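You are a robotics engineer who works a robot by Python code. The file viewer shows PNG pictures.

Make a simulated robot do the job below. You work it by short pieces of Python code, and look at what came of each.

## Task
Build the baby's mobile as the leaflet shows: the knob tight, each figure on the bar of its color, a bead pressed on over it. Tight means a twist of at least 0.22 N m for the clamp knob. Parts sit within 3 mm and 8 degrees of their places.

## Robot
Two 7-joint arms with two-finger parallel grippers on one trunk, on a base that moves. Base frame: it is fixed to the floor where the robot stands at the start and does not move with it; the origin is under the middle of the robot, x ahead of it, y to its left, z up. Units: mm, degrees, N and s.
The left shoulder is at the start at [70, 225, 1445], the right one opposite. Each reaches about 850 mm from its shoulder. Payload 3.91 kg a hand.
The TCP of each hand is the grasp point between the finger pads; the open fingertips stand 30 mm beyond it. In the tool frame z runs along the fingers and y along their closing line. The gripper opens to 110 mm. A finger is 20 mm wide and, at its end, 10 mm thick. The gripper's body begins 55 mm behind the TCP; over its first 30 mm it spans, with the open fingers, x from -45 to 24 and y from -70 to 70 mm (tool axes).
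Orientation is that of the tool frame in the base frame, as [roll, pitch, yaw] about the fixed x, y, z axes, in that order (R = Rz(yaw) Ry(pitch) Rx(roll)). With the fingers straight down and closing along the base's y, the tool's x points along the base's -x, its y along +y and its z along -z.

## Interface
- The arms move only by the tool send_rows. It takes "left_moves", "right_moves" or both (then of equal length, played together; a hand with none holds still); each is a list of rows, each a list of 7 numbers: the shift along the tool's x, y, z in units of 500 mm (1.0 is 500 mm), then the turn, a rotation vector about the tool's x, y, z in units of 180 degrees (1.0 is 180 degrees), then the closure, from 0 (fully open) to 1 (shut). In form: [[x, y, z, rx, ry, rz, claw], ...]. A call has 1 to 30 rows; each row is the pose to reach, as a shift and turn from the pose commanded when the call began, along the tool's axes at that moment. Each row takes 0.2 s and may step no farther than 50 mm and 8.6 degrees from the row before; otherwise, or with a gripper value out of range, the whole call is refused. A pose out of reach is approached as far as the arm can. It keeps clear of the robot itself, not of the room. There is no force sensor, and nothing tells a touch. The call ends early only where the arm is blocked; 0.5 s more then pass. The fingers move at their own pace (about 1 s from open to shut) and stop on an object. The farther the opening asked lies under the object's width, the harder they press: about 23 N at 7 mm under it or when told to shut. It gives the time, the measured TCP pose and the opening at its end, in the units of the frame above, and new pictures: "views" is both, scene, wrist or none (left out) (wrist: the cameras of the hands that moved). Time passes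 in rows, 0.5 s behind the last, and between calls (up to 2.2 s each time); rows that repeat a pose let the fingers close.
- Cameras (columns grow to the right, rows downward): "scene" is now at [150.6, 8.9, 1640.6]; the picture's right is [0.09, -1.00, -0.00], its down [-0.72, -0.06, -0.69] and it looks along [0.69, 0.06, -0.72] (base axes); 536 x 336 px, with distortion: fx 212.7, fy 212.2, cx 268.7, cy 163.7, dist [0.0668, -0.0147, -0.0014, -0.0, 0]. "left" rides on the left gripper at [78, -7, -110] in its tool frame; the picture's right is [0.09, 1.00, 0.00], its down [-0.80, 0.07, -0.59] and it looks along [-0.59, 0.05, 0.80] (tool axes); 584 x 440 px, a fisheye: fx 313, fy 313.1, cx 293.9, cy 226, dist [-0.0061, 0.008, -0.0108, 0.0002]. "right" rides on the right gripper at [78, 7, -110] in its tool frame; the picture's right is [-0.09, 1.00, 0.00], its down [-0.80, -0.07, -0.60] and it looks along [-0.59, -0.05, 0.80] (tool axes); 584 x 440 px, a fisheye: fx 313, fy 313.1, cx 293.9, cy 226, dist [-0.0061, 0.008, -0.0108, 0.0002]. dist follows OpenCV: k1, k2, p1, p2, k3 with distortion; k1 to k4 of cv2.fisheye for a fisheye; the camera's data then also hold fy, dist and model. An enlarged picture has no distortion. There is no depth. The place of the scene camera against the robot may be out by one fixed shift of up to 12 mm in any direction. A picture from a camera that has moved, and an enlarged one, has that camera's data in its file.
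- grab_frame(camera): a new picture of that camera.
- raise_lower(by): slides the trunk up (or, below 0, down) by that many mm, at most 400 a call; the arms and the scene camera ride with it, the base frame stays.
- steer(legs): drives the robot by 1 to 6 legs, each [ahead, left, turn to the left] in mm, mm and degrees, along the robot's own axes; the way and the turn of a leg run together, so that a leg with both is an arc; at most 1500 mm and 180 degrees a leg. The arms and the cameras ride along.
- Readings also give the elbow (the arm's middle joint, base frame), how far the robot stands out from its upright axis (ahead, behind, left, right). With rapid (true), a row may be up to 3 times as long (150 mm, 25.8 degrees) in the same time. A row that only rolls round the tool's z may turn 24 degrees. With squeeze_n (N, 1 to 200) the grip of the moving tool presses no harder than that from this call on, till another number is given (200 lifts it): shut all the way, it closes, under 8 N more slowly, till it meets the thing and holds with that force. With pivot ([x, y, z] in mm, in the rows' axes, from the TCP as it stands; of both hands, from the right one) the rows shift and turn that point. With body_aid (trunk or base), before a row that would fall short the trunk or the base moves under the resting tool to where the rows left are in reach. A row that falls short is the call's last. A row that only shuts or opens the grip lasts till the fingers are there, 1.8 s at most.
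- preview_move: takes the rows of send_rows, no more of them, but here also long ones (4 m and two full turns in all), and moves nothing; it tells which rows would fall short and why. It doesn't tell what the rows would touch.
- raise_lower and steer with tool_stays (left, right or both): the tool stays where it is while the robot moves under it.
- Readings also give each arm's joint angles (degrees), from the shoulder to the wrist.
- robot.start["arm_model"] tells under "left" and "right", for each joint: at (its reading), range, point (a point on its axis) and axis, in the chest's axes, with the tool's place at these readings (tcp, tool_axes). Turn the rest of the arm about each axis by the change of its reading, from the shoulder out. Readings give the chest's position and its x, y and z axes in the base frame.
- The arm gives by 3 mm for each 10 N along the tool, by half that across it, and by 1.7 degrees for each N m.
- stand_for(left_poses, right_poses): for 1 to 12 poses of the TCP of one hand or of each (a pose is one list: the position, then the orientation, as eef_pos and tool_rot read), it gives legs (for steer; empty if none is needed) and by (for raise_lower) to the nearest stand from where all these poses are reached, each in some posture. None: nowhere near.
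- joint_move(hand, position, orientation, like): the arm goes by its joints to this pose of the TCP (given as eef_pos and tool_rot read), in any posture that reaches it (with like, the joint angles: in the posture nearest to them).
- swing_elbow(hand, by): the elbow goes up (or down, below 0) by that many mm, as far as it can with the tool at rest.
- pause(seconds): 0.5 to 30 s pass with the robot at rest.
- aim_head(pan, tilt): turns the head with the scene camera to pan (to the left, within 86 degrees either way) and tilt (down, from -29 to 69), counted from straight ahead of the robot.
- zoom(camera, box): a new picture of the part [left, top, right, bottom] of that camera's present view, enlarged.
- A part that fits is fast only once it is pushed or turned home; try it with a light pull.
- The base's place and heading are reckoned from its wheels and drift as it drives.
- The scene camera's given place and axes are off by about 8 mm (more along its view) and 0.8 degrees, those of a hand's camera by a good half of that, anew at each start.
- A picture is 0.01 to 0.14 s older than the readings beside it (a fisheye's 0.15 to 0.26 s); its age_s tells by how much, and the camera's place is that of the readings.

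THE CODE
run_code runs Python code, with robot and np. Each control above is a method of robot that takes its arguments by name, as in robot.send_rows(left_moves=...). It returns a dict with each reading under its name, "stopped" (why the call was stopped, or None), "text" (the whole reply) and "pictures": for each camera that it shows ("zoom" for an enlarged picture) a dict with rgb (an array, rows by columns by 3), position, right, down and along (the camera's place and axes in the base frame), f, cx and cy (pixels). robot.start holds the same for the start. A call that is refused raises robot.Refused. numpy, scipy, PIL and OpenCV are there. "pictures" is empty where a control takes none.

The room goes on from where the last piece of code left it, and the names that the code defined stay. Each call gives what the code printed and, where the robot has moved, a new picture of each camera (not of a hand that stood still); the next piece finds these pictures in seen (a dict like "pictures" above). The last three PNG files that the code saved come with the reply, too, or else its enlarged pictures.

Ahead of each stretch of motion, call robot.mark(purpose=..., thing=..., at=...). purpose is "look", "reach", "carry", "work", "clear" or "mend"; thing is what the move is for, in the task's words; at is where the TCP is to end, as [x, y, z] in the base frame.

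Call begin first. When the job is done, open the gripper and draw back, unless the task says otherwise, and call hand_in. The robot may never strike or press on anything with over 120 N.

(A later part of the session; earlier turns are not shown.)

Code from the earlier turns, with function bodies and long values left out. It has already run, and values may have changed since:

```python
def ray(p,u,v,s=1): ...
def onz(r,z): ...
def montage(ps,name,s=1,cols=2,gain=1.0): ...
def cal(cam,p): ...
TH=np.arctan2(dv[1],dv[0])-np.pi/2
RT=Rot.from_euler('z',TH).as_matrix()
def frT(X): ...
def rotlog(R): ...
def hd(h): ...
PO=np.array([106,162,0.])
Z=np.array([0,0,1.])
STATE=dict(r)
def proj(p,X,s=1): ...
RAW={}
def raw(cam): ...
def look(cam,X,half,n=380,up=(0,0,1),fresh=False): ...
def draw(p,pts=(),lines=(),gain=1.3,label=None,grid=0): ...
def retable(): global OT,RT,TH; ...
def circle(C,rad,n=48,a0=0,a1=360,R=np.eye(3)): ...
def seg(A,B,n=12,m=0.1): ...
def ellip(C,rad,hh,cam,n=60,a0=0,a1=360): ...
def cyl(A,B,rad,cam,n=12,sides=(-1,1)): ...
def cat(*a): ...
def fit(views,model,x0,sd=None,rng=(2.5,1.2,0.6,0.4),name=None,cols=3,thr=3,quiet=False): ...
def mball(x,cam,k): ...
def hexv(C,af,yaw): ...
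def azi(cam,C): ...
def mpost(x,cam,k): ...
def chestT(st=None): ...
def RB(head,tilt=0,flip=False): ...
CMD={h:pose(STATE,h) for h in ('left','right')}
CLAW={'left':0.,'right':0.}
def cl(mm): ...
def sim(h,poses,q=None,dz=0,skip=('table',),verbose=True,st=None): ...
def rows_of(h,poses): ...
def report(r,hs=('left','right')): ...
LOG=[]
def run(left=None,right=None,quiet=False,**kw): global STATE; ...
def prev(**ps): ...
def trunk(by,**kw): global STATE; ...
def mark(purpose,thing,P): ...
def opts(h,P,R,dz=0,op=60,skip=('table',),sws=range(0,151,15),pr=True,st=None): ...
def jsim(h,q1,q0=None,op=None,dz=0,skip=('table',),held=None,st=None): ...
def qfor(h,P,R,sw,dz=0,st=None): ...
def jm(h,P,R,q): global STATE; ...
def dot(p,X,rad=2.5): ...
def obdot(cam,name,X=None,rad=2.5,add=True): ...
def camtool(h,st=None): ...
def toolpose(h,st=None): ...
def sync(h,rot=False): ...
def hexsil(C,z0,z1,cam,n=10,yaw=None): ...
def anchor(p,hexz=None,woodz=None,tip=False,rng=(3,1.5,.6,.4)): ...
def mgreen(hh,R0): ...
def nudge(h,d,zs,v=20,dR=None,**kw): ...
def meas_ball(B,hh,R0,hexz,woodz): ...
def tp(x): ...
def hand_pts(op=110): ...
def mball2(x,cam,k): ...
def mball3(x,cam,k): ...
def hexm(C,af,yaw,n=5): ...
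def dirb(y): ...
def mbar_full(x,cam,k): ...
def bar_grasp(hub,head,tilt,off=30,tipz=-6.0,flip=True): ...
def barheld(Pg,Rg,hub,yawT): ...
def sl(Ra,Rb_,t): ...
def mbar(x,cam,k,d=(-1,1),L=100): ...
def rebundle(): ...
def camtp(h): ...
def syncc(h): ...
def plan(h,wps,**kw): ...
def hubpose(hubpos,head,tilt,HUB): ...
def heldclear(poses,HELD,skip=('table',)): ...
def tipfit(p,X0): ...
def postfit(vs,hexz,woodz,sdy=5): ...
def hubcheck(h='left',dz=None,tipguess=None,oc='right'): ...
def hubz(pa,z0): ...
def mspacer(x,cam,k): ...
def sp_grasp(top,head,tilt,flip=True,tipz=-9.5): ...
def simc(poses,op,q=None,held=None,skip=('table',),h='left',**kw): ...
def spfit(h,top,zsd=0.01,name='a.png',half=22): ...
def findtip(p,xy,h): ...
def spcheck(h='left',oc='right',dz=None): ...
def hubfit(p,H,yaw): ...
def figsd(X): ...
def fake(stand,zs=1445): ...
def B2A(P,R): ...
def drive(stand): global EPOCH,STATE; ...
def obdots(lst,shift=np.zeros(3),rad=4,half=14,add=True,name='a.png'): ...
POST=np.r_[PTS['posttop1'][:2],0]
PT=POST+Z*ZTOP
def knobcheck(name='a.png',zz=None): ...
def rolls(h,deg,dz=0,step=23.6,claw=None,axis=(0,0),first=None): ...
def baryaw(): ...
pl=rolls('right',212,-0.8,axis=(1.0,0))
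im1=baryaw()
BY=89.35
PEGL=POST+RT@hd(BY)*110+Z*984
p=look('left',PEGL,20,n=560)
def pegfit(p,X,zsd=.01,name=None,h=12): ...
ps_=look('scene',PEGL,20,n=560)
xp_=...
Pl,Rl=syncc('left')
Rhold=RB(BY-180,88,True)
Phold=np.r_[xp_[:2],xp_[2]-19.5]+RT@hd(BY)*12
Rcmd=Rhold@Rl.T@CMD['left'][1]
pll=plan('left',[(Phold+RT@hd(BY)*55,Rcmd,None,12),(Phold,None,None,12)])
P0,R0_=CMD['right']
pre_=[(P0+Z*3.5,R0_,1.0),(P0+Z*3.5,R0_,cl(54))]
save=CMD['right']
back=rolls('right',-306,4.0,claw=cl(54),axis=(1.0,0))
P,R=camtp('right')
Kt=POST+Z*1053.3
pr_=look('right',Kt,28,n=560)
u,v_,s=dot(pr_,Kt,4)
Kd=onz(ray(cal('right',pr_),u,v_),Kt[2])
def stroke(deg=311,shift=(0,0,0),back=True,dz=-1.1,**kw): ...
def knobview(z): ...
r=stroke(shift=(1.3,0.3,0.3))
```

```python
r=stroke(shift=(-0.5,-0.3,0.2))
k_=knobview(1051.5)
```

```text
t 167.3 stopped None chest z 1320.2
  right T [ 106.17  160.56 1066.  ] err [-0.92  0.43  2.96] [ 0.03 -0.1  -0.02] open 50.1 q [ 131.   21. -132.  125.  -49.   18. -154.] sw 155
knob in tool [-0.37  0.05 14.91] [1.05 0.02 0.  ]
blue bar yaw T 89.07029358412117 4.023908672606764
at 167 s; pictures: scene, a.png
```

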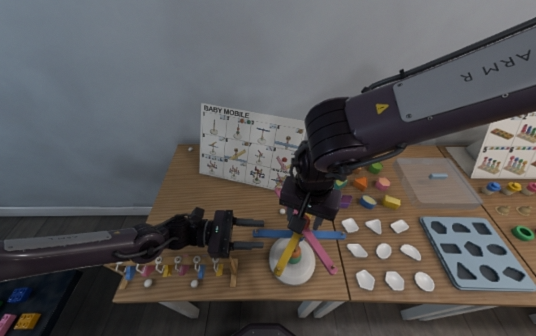

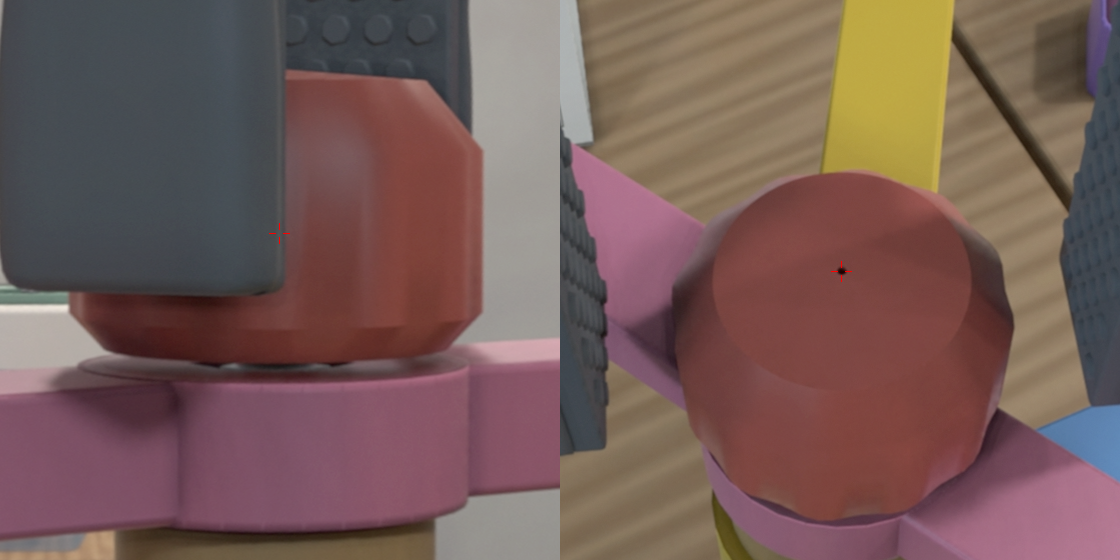

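```python
p=look('left',xp_,20,n=560); xq=pegfit(p,xp_); Pl,Rl=camtp('left'); off=Rl.T@(xq-Pl); print('peg in left tool',off)
P0,R0_=CMD['left']; P1=P0+R0_@[0,off[1],0]
mark('work','blue bar (steady the stand)',P1)
r=run(left=([(P1,R0_,CLAW['left'])] if abs(off[1])>0.7 else [])+[(P1 if abs(off[1])>0.7 else P0,R0_,1.0)],squeeze_n=200)
mark('work','knob',CMD['right'][0])
r=stroke(back=False,squeeze_n=12)
def lag():
    P,R=toolpose('right'); return np.degrees(rotlog(CMD['right'][1].T@R))[2]
print('roll error',lag(),STATE['right_joint angles'])
k_=knobview(1050.5)
```

```text
peg in left tool [17.43 -1.23 14.45]
t 168.5 stopped None chest z 1320.2
  left T [108.04 280.81 967.3 ] err [ 0.94 -1.28  1.66] [-0.39  0.13 -0.47] open 17.3 q [  55.   53. -109.   99.   13.   44. -131.] sw 99
t 172.8 stopped None chest z 1318.5
  right T [ 106.43  161.24 1064.1 ] err [-1.12  1.13  2.16] [ 0.36 -0.17 -0.42] open 35.7 q [ 112.   31. -111.  123.  -72.   10.  152.] sw 134
roll error 0.48292215168462843 [111.9, 31.2, -110.9, 123.1, -72.1, 10.1, 151.5]
knob in tool [-1.06 -0.07 14.42] [0.62 0.75 0.  ]
blue bar yaw T 89.15283372712187 -0.1902966444437887
at 173 s; pictures: scene, right, left, a.png
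```

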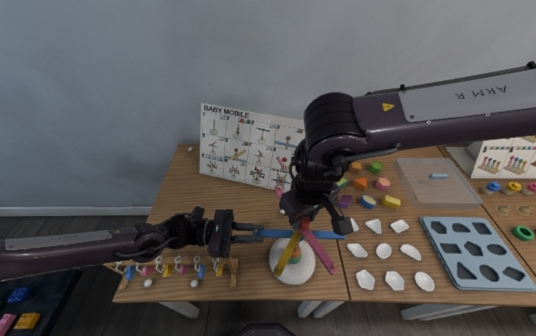

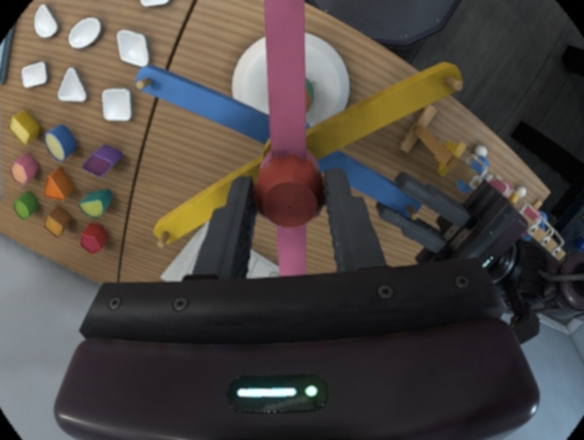

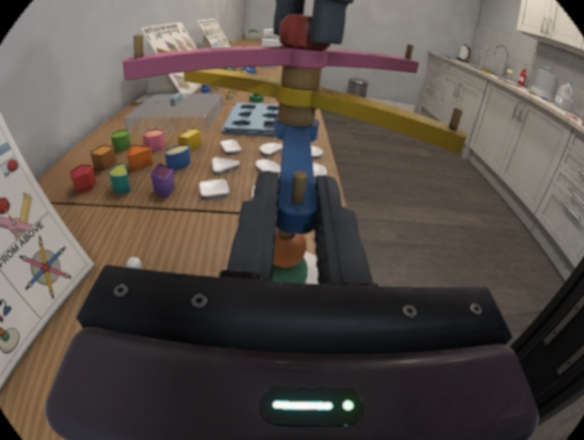

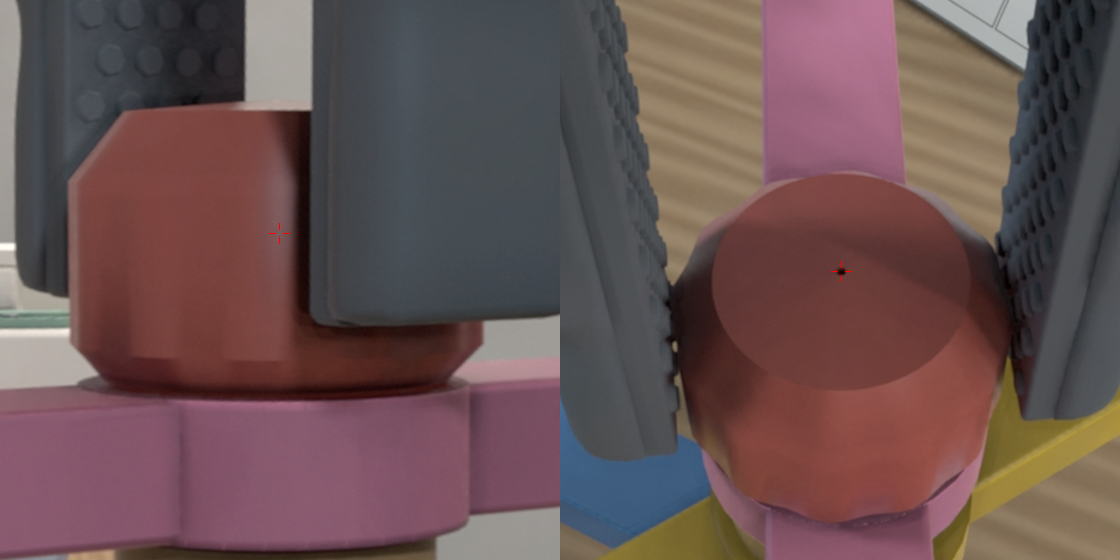

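```python
import inspect
print(STATE['text'])
print(knobview(1050)); print(lag())
```

```text
clock: 172.8
left_eef_pos: [625.8, 100.5, 967.3]
left_tool_rot: [-177.6, -88.2, -56.5]
left_opening: 17.3
left_joint angles: [55.0, 53.1, -109.1, 99.0, 13.4, 43.8, -131.2]
left_elbow: [252.0, 354.0, 1200.1]
right_eef_pos: [696.1, 3.8, 1064.1]
right_tool_rot: [-180.0, 0.4, -114.7]
right_opening: 35.7
right_joint angles: [111.9, 31.2, -110.9, 123.1, -72.1, 10.1, 151.5]
right_elbow: [814.9, -245.4, 1409.5]
right joints allow a turn about the tool's z of: [20.0, -330.0]
trunk travel left (down, up): [-815.0, 125.0]
robot x, y, heading: [339.1, -146.5, 36.6]
stands out: [433.0, 265.0, 530.0, 435.0]
chest position: [344.1, -143.5, 1318.5]
chest axes: [[0.8027, 0.5964, -0.0032], [-0.5964, 0.8027, -0.0007], [0.0021, 0.0025, 1.0]]
head pan, tilt: [-0.1, 48.1]
knob in tool [-1.38 -0.1  14.92] [0.79 1.04 0.  ]
blue bar yaw T 89.17002667419189 -0.2265381519629185
[-1.38 -0.1  14.92]
0.48292215168462843
at 173 s; pictures: a.png
```

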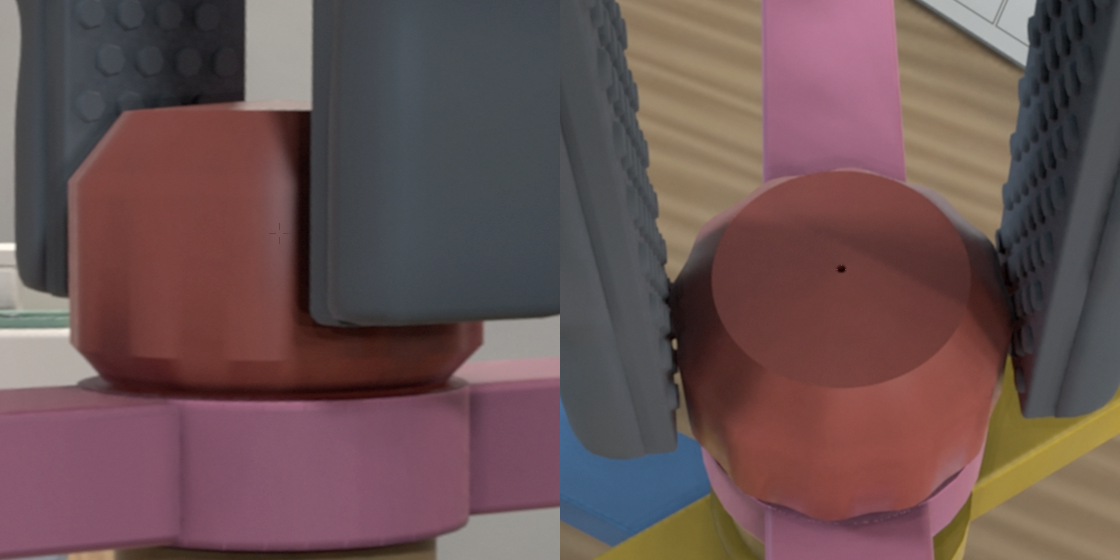

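```python
P0,R0=CMD['right']; save=CMD['right']
mark('work','turn the clamp knob tight',P0)
pl=[(P0,R0,cl(50))]+rolls('right',-311,0,step=23.95,claw=cl(50))
CMD['right']=pl[-1][:2]
P1,R1=CMD['right']
pl.append((P1,R1,1.0))
pl+=rolls('right',119,-0.4,step=23.95,claw=1.0)
CMD['right']=save
r=run(right=pl,squeeze_n=12)
print(lag()); knobview(1050)
```

```text
t 179.1 stopped None chest z 1320.8
  right T [ 105.12  158.48 1061.7 ] err [-0.52 -1.87  0.16] [-0.1   0.02 -0.12] open 35.2 q [ 119.   28. -120.  124.  -64.   14.  -39.] sw 142
0.20955390634038945
knob in tool [ 0.53 -0.04 12.05] [ 1.66 -0.74  0.  ]
blue bar yaw T 89.0376660867394 -0.3244618545135786
at 179 s; pictures: scene, right, a.png
```

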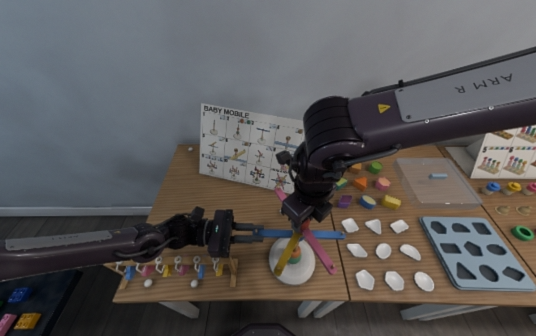

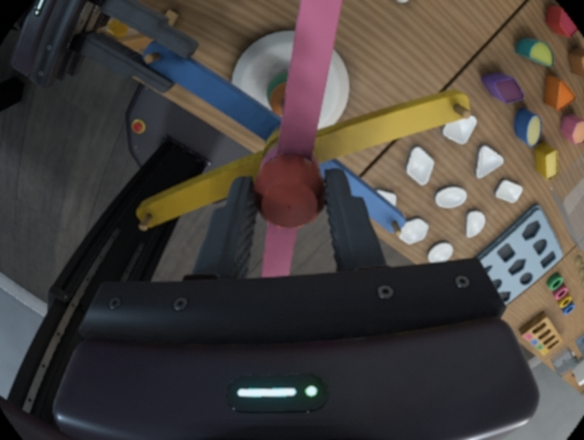

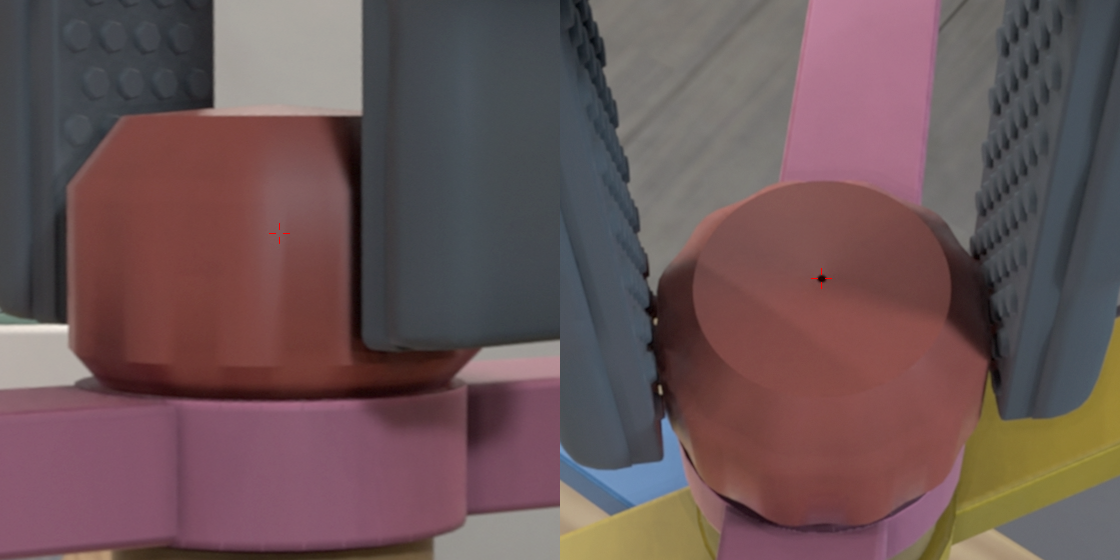

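```python
KP=[]
def ksnap():
    a=look('left',POST+Z*1036,24,n=560); b=look('right',POST+Z*1042,28,n=560); KP.append((a,b,lag(),STATE['right_opening'],STATE['right_joint angles'][6]))
    print('lag',lag(),'open',STATE['right_opening'])
ksnap()
r=run(right=rolls('right',47.5,-0.1,step=23.95,claw=1.0))
ksnap(); baryaw()
montage([draw(KP[-2][0],[PT]),draw(KP[-1][0],[PT]),draw(KP[-1][1],[PT])],'a.png')
```

```text
lag 0.20955390634038945 open 35.2
t 179.8 stopped None chest z 1319.4
  right T [ 106.27  160.36 1062.1 ] err [-0.72  0.33  0.66] [ 0.19 -0.12  0.08] open 35.6 q [ 116.   30. -115.  123.  -68.   12.    8.] sw 138
lag -0.012844924966473924 open 35.6
blue bar yaw T 89.1426525140609 -0.3321897310894818
at 180 s; pictures: scene, right, a.png
```

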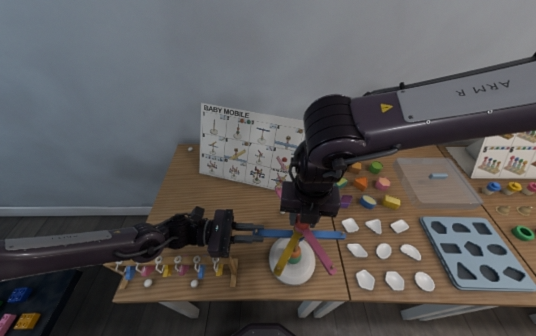

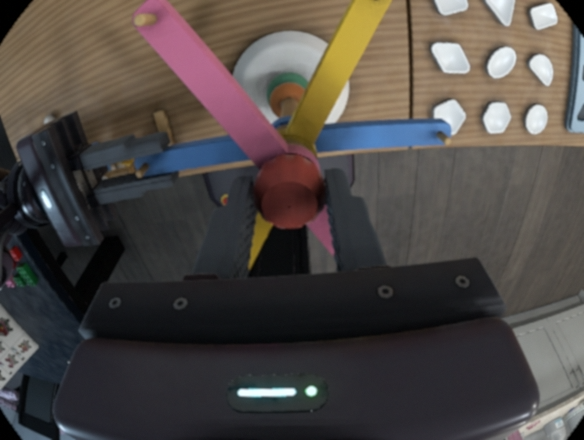

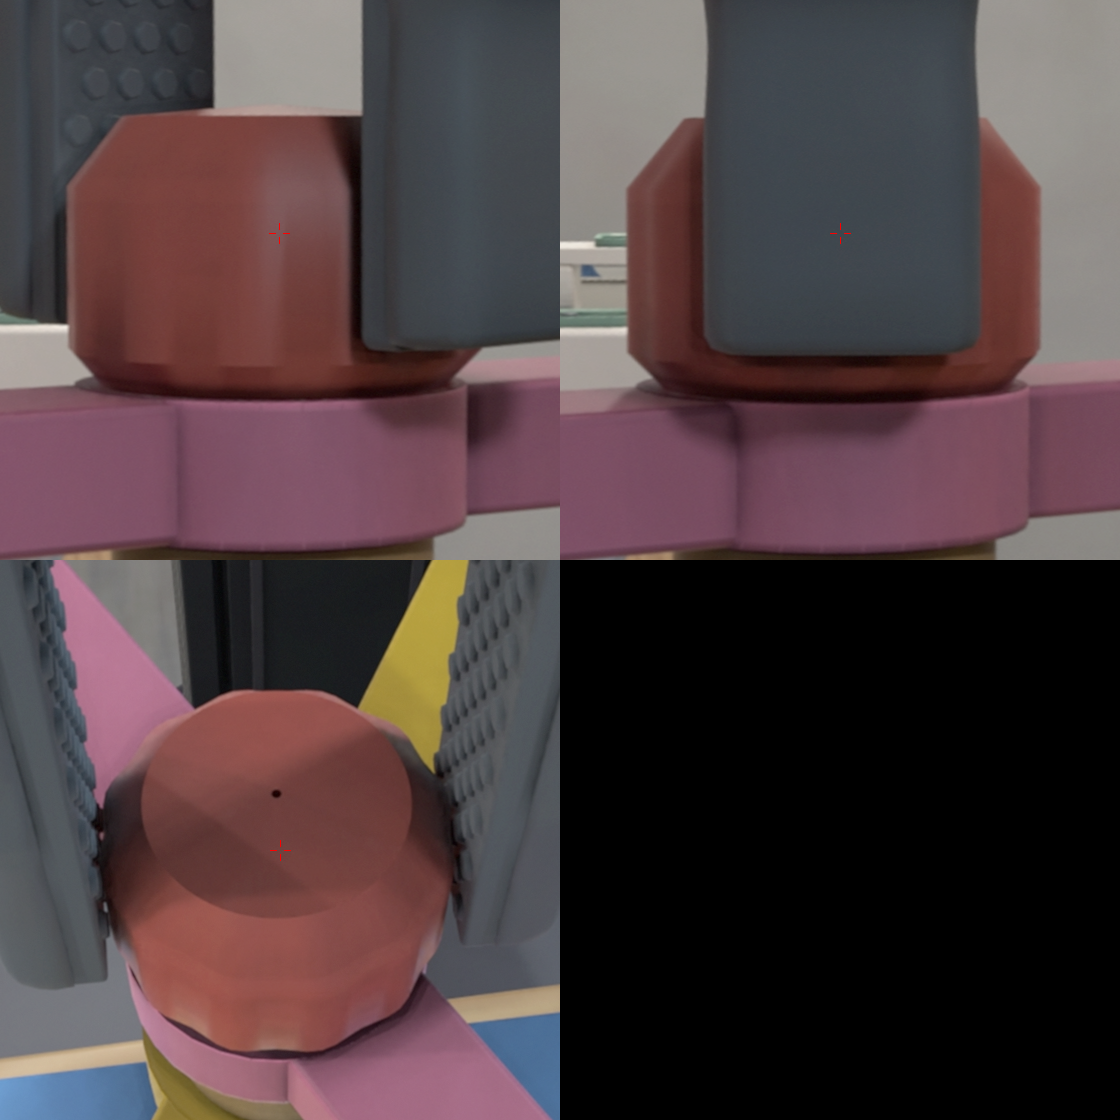

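```python
def ktool():
    P,R=camtp('right'); return look('right',P+R@np.array([0,0,20.]),26,n=560)
k0=ktool()
r=run(right=rolls('right',47.5,-0.1,step=23.95,claw=1.0))
ksnap(); baryaw(); k1=ktool()
montage([draw(KP[-2][0],[PT]),draw(KP[-1][0],[PT]),draw(k0,[PT]),draw(k1,[PT])],'a.png')
```

```text
t 180.9 stopped None chest z 1319.2
  right T [ 107.63  159.84 1062.7 ] err [0.68 0.73 1.36] [ 0.07 -0.13 -0.32] open 34.4 q [ 112.   31. -111.  123.  -72.   10.   54.] sw 134
lag 0.3375501688397218 open 34.4
blue bar yaw T 89.160666133995 -0.3959866006580156
at 181 s; pictures: scene, right, a.png
```

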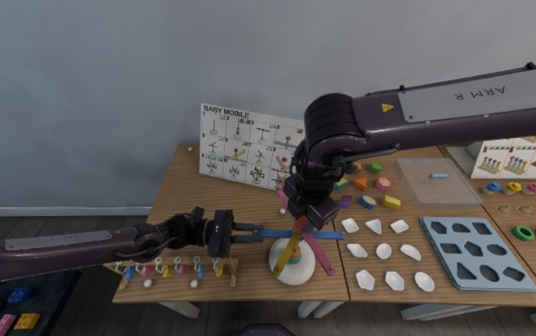

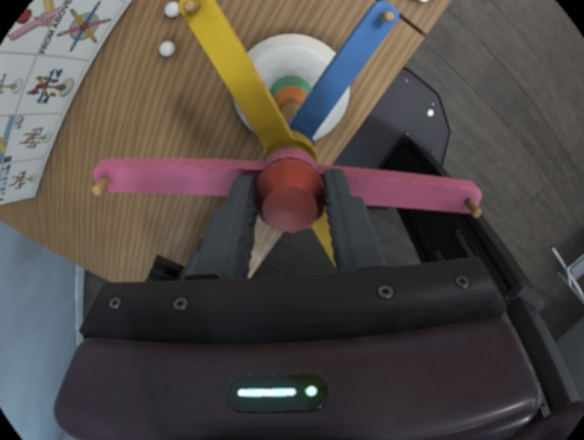

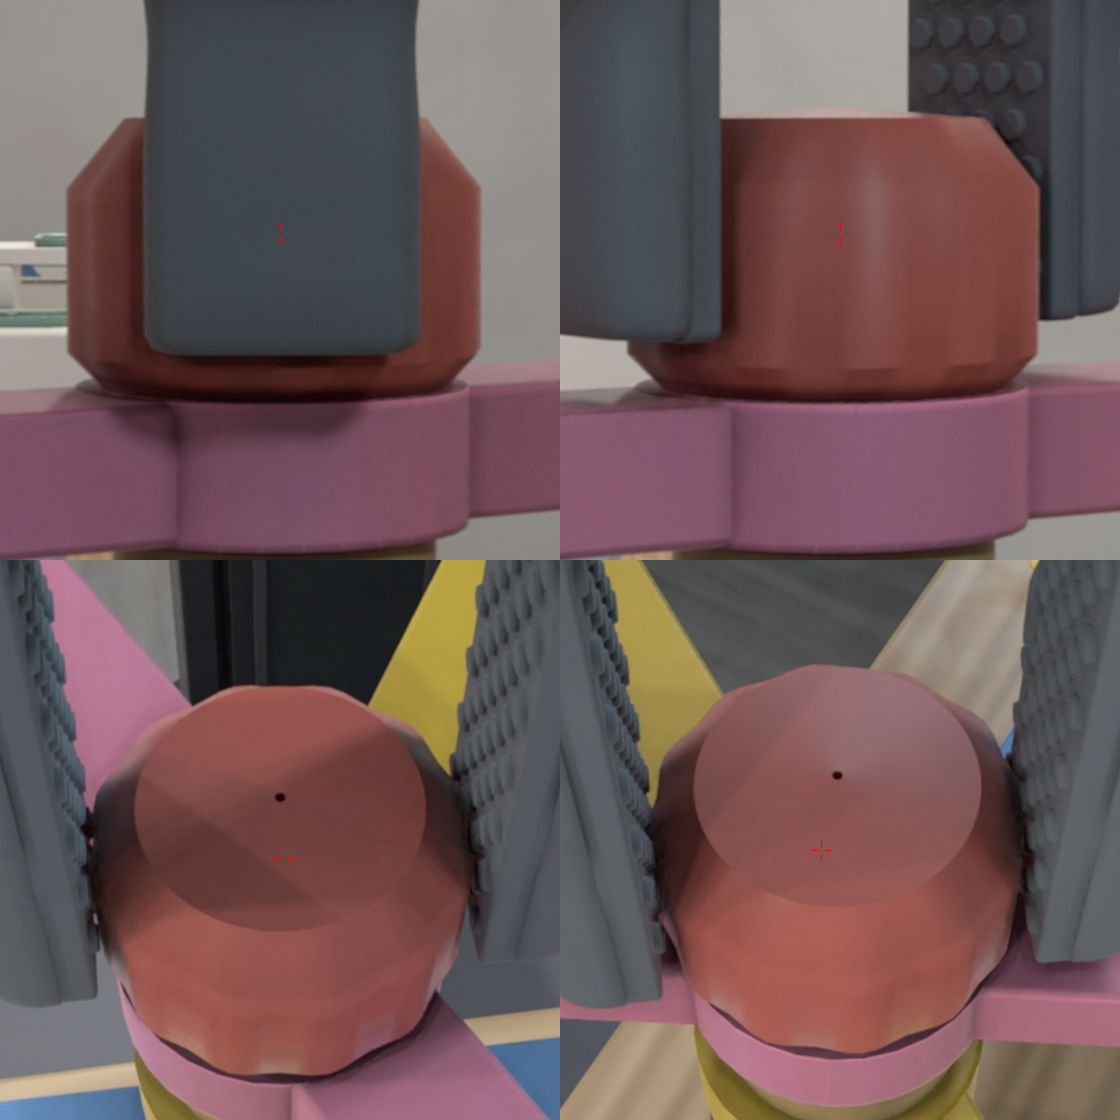

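```python
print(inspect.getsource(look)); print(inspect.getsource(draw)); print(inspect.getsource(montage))
import cv2
def topedge(p,x0,x1,y0=95,y1=140):
    g=p['rgb'].astype(float); red=(g[...,0]-g[...,1]).clip(0,None)[y0:y1,x0:x1].mean(1)
    d=np.diff(red); i=d.argmax(); w=d[max(i-3,0):i+4].clip(0,None); return y0+(np.arange(max(i-3,0),i+4)*w).sum()/w.sum()
def ledge(p,x0,x1,y0,y1):
    g=p['rgb'].astype(float)[y0:y1,x0:x1].mean((1,2)); d=np.abs(np.diff(g)); i=d.argmax(); w=d[max(i-3,0):i+4]; return y0+(np.arange(max(i-3,0),i+4)*w).sum()/w.sum()
for k in KP: print(ledge(k[0],80,86,150,185), ledge(k[0],10,40,400,430), ledge(k[0],10,40,540,559))
```

```text
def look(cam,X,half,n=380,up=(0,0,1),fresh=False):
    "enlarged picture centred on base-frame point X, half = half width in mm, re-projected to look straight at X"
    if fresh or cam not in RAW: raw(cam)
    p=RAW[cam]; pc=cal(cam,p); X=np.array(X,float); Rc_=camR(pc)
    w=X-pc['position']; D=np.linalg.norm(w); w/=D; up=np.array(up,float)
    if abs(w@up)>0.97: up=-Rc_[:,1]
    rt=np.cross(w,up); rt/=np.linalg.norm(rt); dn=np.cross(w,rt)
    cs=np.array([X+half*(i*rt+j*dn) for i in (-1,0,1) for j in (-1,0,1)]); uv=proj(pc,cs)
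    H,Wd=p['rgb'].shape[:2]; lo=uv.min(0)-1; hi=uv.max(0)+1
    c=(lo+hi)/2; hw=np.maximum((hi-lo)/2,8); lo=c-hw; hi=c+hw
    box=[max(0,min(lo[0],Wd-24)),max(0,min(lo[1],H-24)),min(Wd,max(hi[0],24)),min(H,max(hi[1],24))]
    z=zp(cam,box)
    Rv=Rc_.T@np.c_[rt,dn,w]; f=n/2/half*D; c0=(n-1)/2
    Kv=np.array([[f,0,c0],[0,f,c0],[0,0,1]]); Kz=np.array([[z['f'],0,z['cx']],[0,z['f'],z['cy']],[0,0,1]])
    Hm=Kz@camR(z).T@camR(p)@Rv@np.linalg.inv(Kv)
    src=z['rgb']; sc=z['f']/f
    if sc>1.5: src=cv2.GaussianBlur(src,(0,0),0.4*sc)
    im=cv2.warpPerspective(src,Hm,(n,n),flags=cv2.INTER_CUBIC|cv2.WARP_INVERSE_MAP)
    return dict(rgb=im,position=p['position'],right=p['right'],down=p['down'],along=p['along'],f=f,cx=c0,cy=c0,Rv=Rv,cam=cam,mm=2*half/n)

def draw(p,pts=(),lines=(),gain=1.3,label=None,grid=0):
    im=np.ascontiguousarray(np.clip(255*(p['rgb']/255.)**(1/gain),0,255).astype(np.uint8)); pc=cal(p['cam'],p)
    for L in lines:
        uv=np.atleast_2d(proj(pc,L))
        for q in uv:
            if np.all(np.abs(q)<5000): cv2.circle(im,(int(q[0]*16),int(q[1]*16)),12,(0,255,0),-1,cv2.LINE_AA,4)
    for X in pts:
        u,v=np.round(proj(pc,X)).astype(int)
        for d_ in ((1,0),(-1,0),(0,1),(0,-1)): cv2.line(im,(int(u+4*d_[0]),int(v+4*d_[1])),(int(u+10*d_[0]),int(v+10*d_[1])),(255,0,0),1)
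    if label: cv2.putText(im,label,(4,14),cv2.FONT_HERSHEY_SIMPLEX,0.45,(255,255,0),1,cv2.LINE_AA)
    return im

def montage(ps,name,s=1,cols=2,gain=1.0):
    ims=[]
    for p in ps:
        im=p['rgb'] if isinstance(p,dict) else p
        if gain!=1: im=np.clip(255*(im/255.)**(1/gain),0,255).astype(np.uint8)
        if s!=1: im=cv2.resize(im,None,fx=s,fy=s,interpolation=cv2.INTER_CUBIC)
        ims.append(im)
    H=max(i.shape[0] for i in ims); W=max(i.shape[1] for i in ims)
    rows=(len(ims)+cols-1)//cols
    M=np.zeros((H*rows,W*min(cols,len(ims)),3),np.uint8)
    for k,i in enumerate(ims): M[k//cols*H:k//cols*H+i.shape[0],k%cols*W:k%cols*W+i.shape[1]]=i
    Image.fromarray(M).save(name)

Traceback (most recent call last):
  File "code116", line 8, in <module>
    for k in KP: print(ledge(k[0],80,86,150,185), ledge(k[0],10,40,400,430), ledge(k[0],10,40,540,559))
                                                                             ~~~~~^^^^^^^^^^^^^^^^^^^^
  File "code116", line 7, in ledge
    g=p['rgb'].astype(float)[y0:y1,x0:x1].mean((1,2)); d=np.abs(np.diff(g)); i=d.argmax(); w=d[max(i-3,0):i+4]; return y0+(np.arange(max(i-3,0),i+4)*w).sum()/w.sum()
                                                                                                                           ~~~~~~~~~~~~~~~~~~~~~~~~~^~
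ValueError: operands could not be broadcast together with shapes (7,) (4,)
at 181 s; pictures: none, as the robot has not moved
```

```python
def ledge(p,x0,x1,y0,y1):
    g=p['rgb'].astype(float)[y0:y1,x0:x1].mean((1,2)); d=np.abs(np.diff(g)); i=d.argmax(); j=np.arange(max(i-3,0),min(i+4,len(d))); w=d[j]; return y0+(j*w).sum()/w.sum()
for k in KP: print(round(ledge(k[0],80,86,150,185),2), round(ledge(k[0],126,136,100,135),2), round(ledge(k[0],10,40,400,430),2))
def unwrap(p,z,r0=13,r1=21,ctr=None):
    pc=cal('right',p); u,v_,s=dot(p,POST+Z*1050,5); Kd=onz(ray(pc,u,v_),1050)
    th=np.radians(np.arange(0,360,0.33)); rr=np.linspace(r1,r0,130)
    X=np.array([[Kd+RT@np.array([r*np.cos(t),r*np.sin(t),z-1050]) for t in th] for r in rr]).reshape(-1,3)
    uv=proj(pc,X).reshape(len(rr),len(th),2).astype(np.float32)
    im=cv2.remap(p['rgb'],uv[...,0],uv[...,1],cv2.INTER_LINEAR); im=np.ascontiguousarray(np.clip(255*(im/255.)**(1/1.5),0,255).astype(np.uint8))
    for a in range(0,360,30): cv2.line(im,(int(a/0.33),0),(int(a/0.33),12),(0,255,0),1); cv2.putText(im,str(a),(int(a/0.33)+2,12),cv2.FONT_HERSHEY_SIMPLEX,0.35,(0,255,0),1)
    return im
montage([unwrap(k[1],1030) for k in KP]+[unwrap(k[1],1044.5) for k in KP],'a.png',cols=1)
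```

```text
164.27 114.08 412.82
168.77 116.85 411.84
175.62 107.58 401.05
at 181 s; pictures: a.png
```

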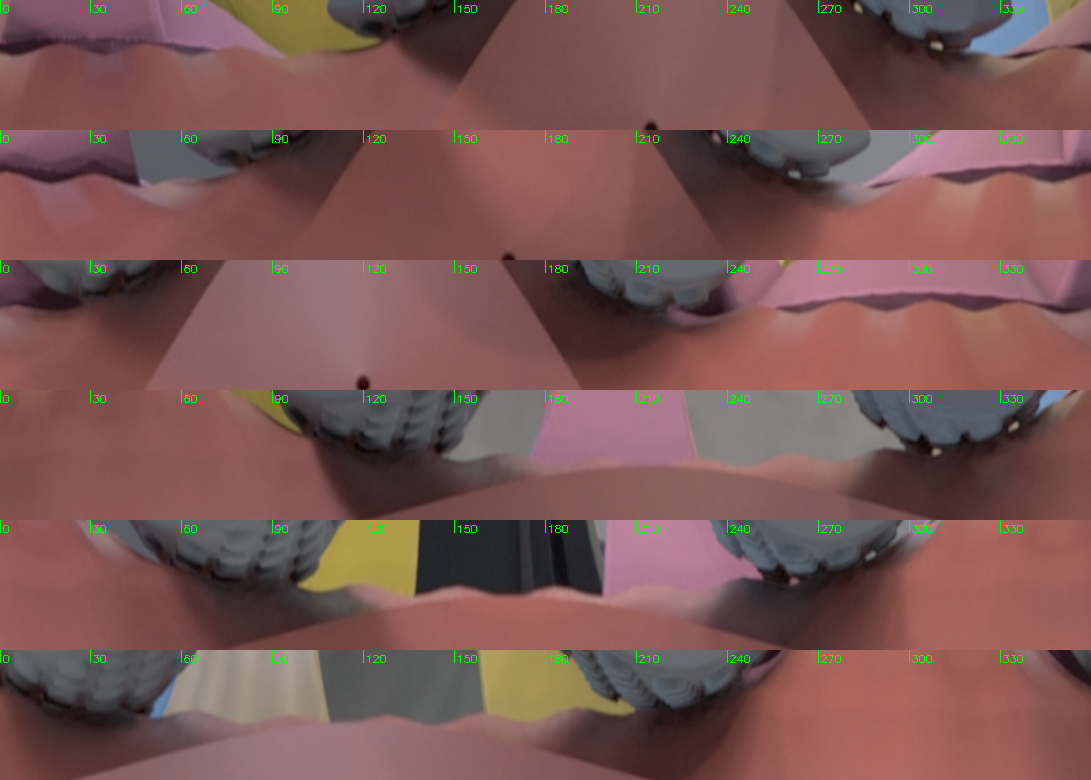

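```python
raw('right'); RB0=RAW['right']; raw('left'); LB0=RAW['left']
P0,R0=CMD['right']
r=run(right=[(P0,R0,1.0)]+rolls('right',23.9,0,step=8,claw=1.0),squeeze_n=21)
ksnap(); baryaw()
montage([unwrap(k[1],1030) for k in KP[-2:]]+[unwrap(k[1],1044.5) for k in KP[-2:]],'a.png',cols=1)
montage([draw(KP[-2][0],[PT]),draw(KP[-1][0],[PT])],'b.png')
```

```text
t 182.2 stopped None chest z 1319.9
  right T [ 107.09  159.62 1062.6 ] err [0.38 0.23 1.26] [-0.13 -0.15  0.28] open 34.0 q [ 113.   31. -112.  123.  -71.   10.   78.] sw 135
lag -0.1921267193521712 open 34.0
blue bar yaw T 89.07326376991884 -0.28711789333899035
at 182 s; pictures: scene, right, a.png, b.png
```

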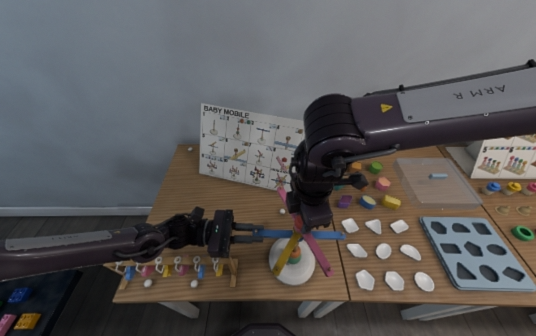

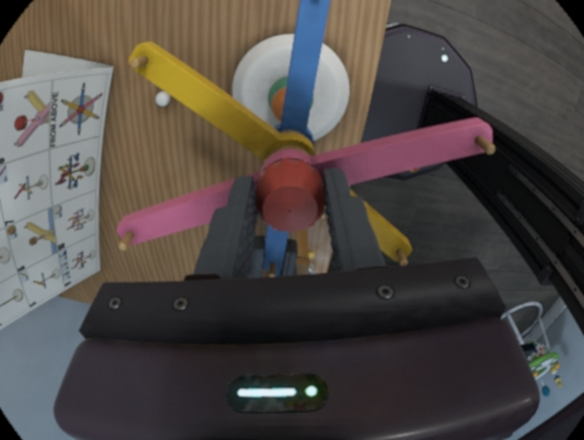

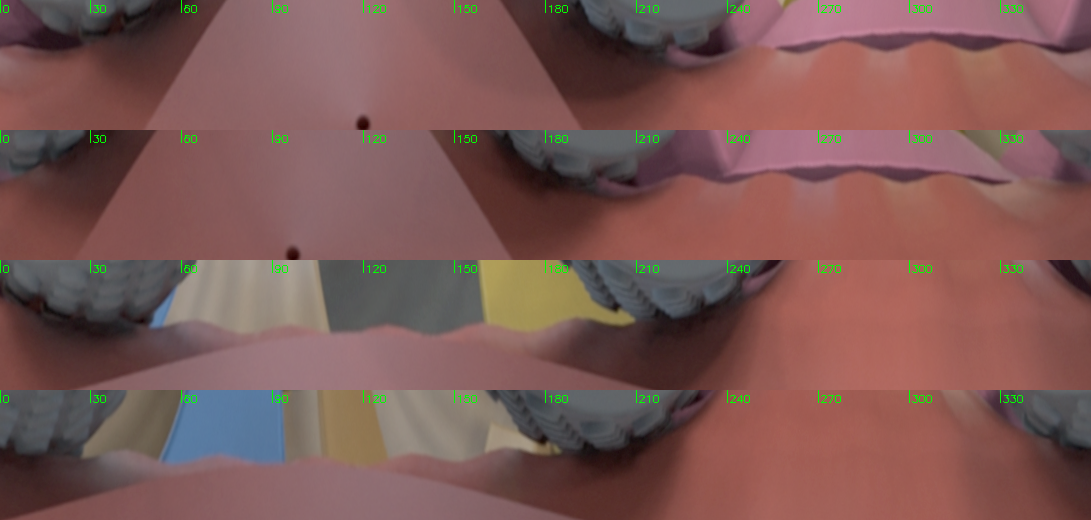

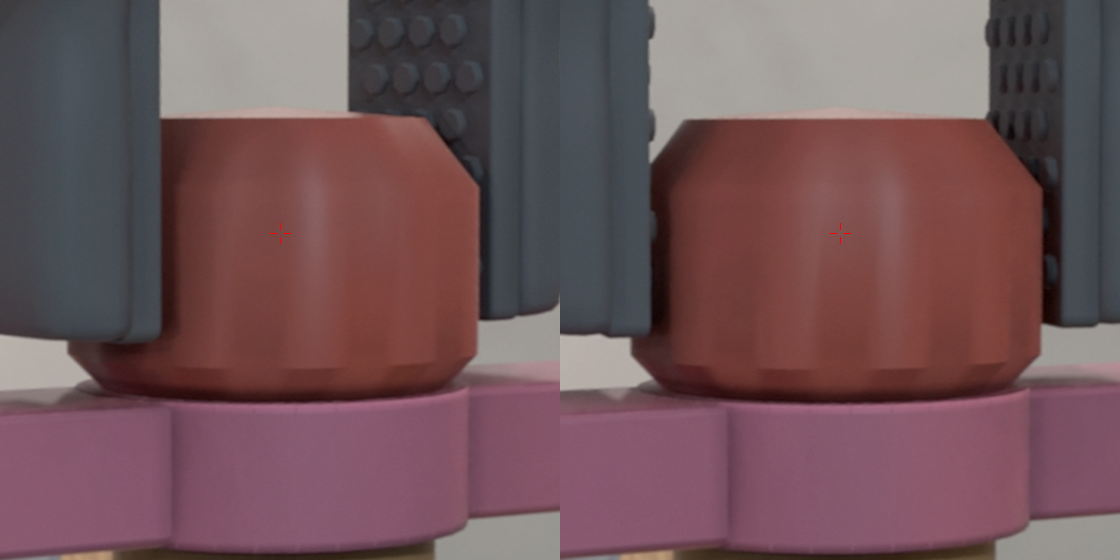

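```python
def plane(p,cam='right',a0=0,a1=430,b0=-20,b1=420,res=1.0):
    pc=cal(cam,p); A,B=np.meshgrid(np.arange(a0,a1,res),np.arange(b0,b1,res),indexing='ij')
    X=np.c_[A.ravel(),B.ravel(),np.full(A.size,760.)]; X=X@RT.T+frT([0,0,0])
    uv=proj(pc,X).reshape(*A.shape,2).astype(np.float32)
    return cv2.remap(p['rgb'],uv[...,0],uv[...,1],cv2.INTER_CUBIC)
raw('right'); RB1=RAW['right']
A0=plane(RB0,b0=-400,a1=600); A1=plane(RB1,b0=-400,a1=600)
montage([A0,A1],'a.png',gain=1.3)
print([ (l[0],round(np.degrees(rotlog(l[1]['right'][1].T@l[2]['right'][1]))[2],2)) for l in LOG[-22:]])
```

```text
[(119.3, np.float64(0.16)), (126.0, np.float64(0.02)), (127.5, np.float64(-0.07)), (129.7, np.float64(-0.07)), (133.1, np.float64(0.22)), (138.1, np.float64(0.1)), (141.9, np.float64(0.12)), (142.7, np.float64(0.12)), (143.8, np.float64(0.12)), (144.9, np.float64(0.12)), (146.3, np.float64(-0.28)), (148.7, np.float64(-0.18)), (149.6, np.float64(0.12)), (152.8, np.float64(0.12)), (160.1, np.float64(-0.08)), (167.3, np.float64(0.02)), (168.5, np.float64(0.02)), (172.8, np.float64(0.42)), (179.1, np.float64(0.12)), (179.8, np.float64(-0.08)), (180.9, np.float64(0.32)), (182.2, np.float64(-0.28))]
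at 182 s; pictures: a.png
```

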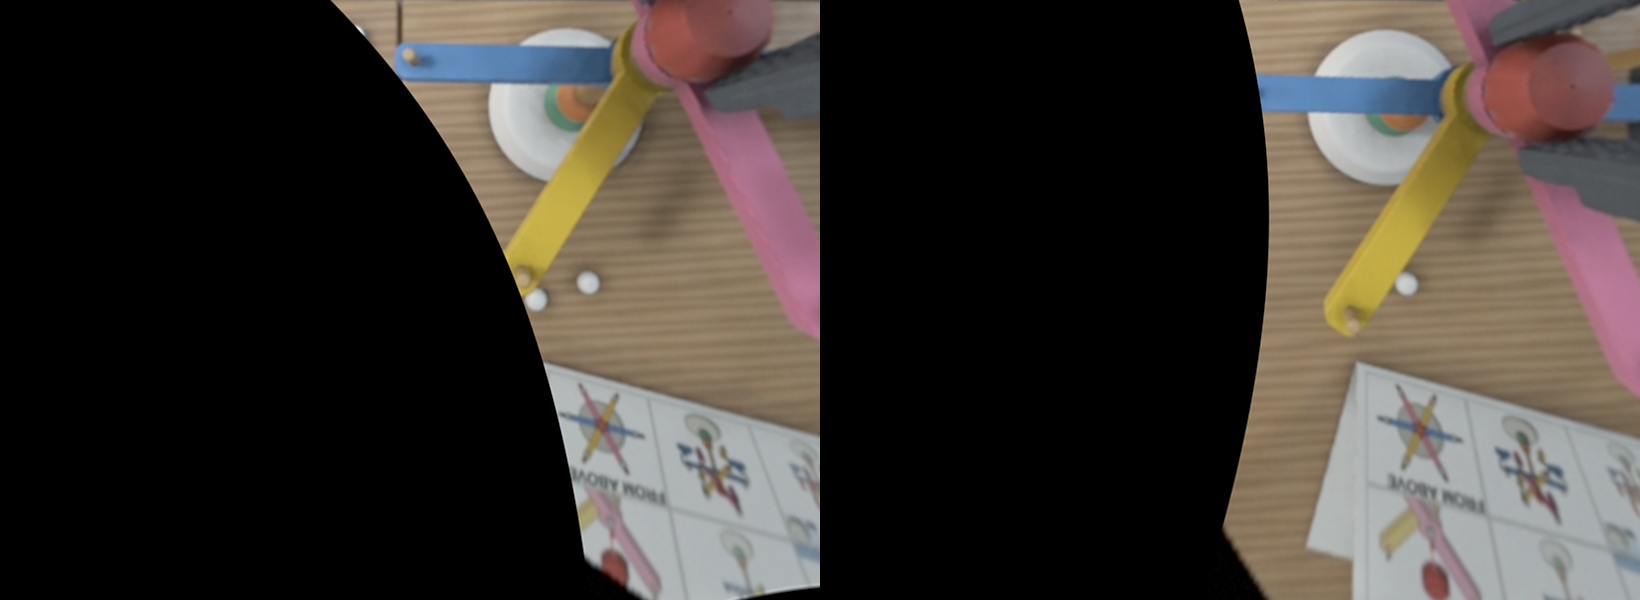

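```python
r=run(right=rolls('right',23.9,0,step=8,claw=1.0))
ksnap(); baryaw(); raw('right'); RB2=RAW['right']
montage([unwrap(k[1],1030) for k in KP[-2:]]+[unwrap(k[1],1044.5) for k in KP[-2:]],'a.png',cols=1)
montage([draw(KP[-2][0],[PT]),draw(KP[-1][0],[PT])],'b.png')
```

```text
t 183.2 stopped None chest z 1320.1
  right T [ 106.08  158.76 1062.9 ] err [ 0.08 -1.07  1.56] [-0.18 -0.08  0.38] open 34.0 q [ 113.   30. -113.  123.  -71.   11.  102.] sw 135
lag -0.3965792355553127 open 34.0
blue bar yaw T 89.02827731211528 -0.17923134194139384
at 183 s; pictures: scene, right, a.png, b.png
```

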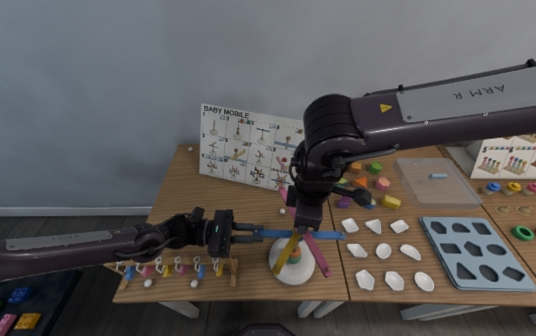

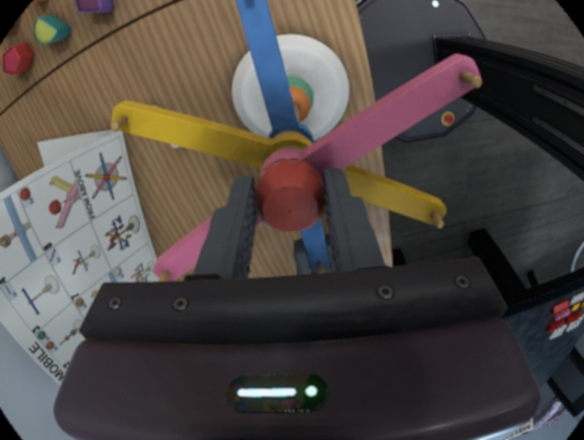

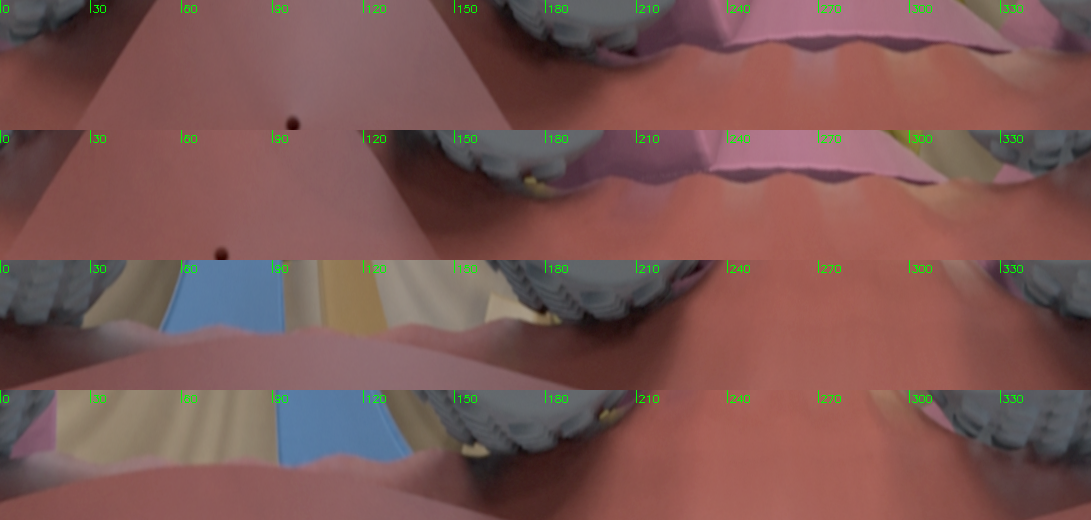

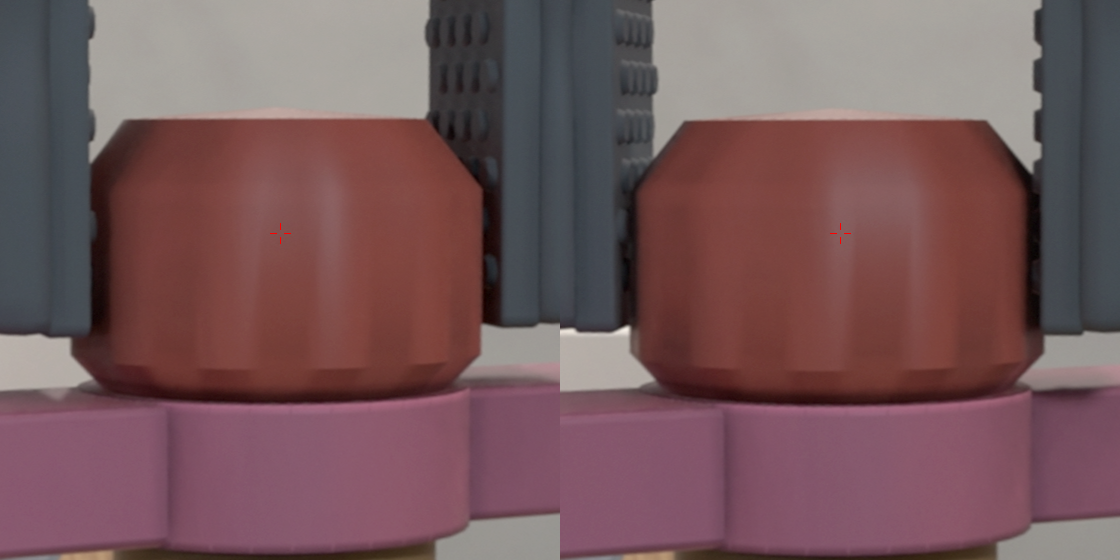

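```python
BZ={'blue':970.5,'yellow':998.5,'pink':1026.5}; BY={'blue':89.2,'yellow':-30.8,'pink':29.2}
def pegP(c,s,dz=13.5): return POST+Z*(BZ[c]+dz)+s*110*hd(BY[c])
ims=[]
for c in BZ:
    for s in (1,-1):
        X=pegP(c,s)
        ims.append(draw(look('right',X,20,n=300),[X,X-Z*13.5],label=c+str(s)))
montage(ims,'a.png',cols=3)
```

```text
at 183 s; pictures: a.png
```

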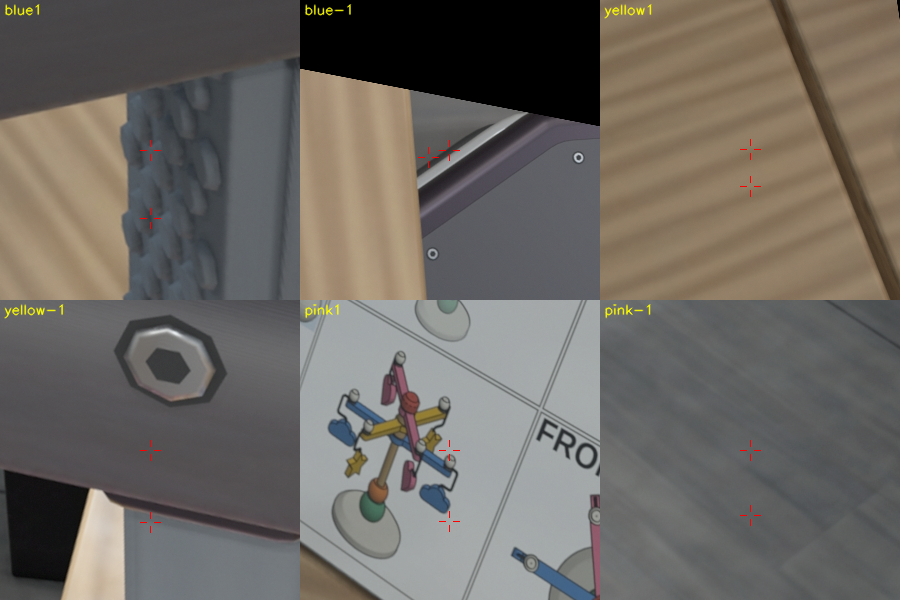

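```python
def pegP(c,s,dz=13.5): return np.r_[POST[:2],0]+Z*(BZ[c]+dz)+s*110*(RT@hd(BY[c]))
print(POST,PO,hd(10))
def baryaws(cam='scene',sides=(1,-1),cs=('blue','yellow','pink')):
    out={};ims=[]
    for c in cs:
      for sg in sides:
        p=look(cam,np.r_[POST[:2],BZ[c]]+sg*75*(RT@hd(BY[c])),55,n=380)
        C=np.r_[POST[:2],BZ[c]-0.2]
        x=fit([p],lambda x,c_,k:cat(*[seg(C+sg*dirb(x[0])*50+dirb(x[0]+90)*(s*8.85+x[1]),C+sg*dirb(x[0])*104+dirb(x[0]+90)*(s*8.85+x[1]),14) for s in (-1,1)]),[BY[c]+np.degrees(TH),0],sd=[20,1.0],rng=(8,4,2,1,.5),quiet=True)
        print(c,sg,x[0]-np.degrees(TH),x[1]); ims.append(fit.ims[0])
    montage(ims,'b.png',cols=3)
ims=[]
for c in BZ:
    for s in (1,-1):
        X=pegP(c,s)
        ims.append(draw(look('right',X,20,n=300),[X,X-Z*13.5],label=c+str(s)))
montage(ims,'a.png',cols=3)
baryaws()
```

```text
[695.24   3.08   0.  ] [106. 162.   0.] [0.98 0.17 0.  ]
blue 1 88.89784701872433 0.08463457661485387
blue -1 89.01247585700295 0.04184309108475704
yellow 1 -35.04829891207943 2.5518179994957233
yellow -1 -33.68004393277541 -0.10855492369923647
pink 1 22.899622895706948 -1.1620184388838308
pink -1 58.11535057327653 42.49212372438612
at 183 s; pictures: a.png, b.png
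```

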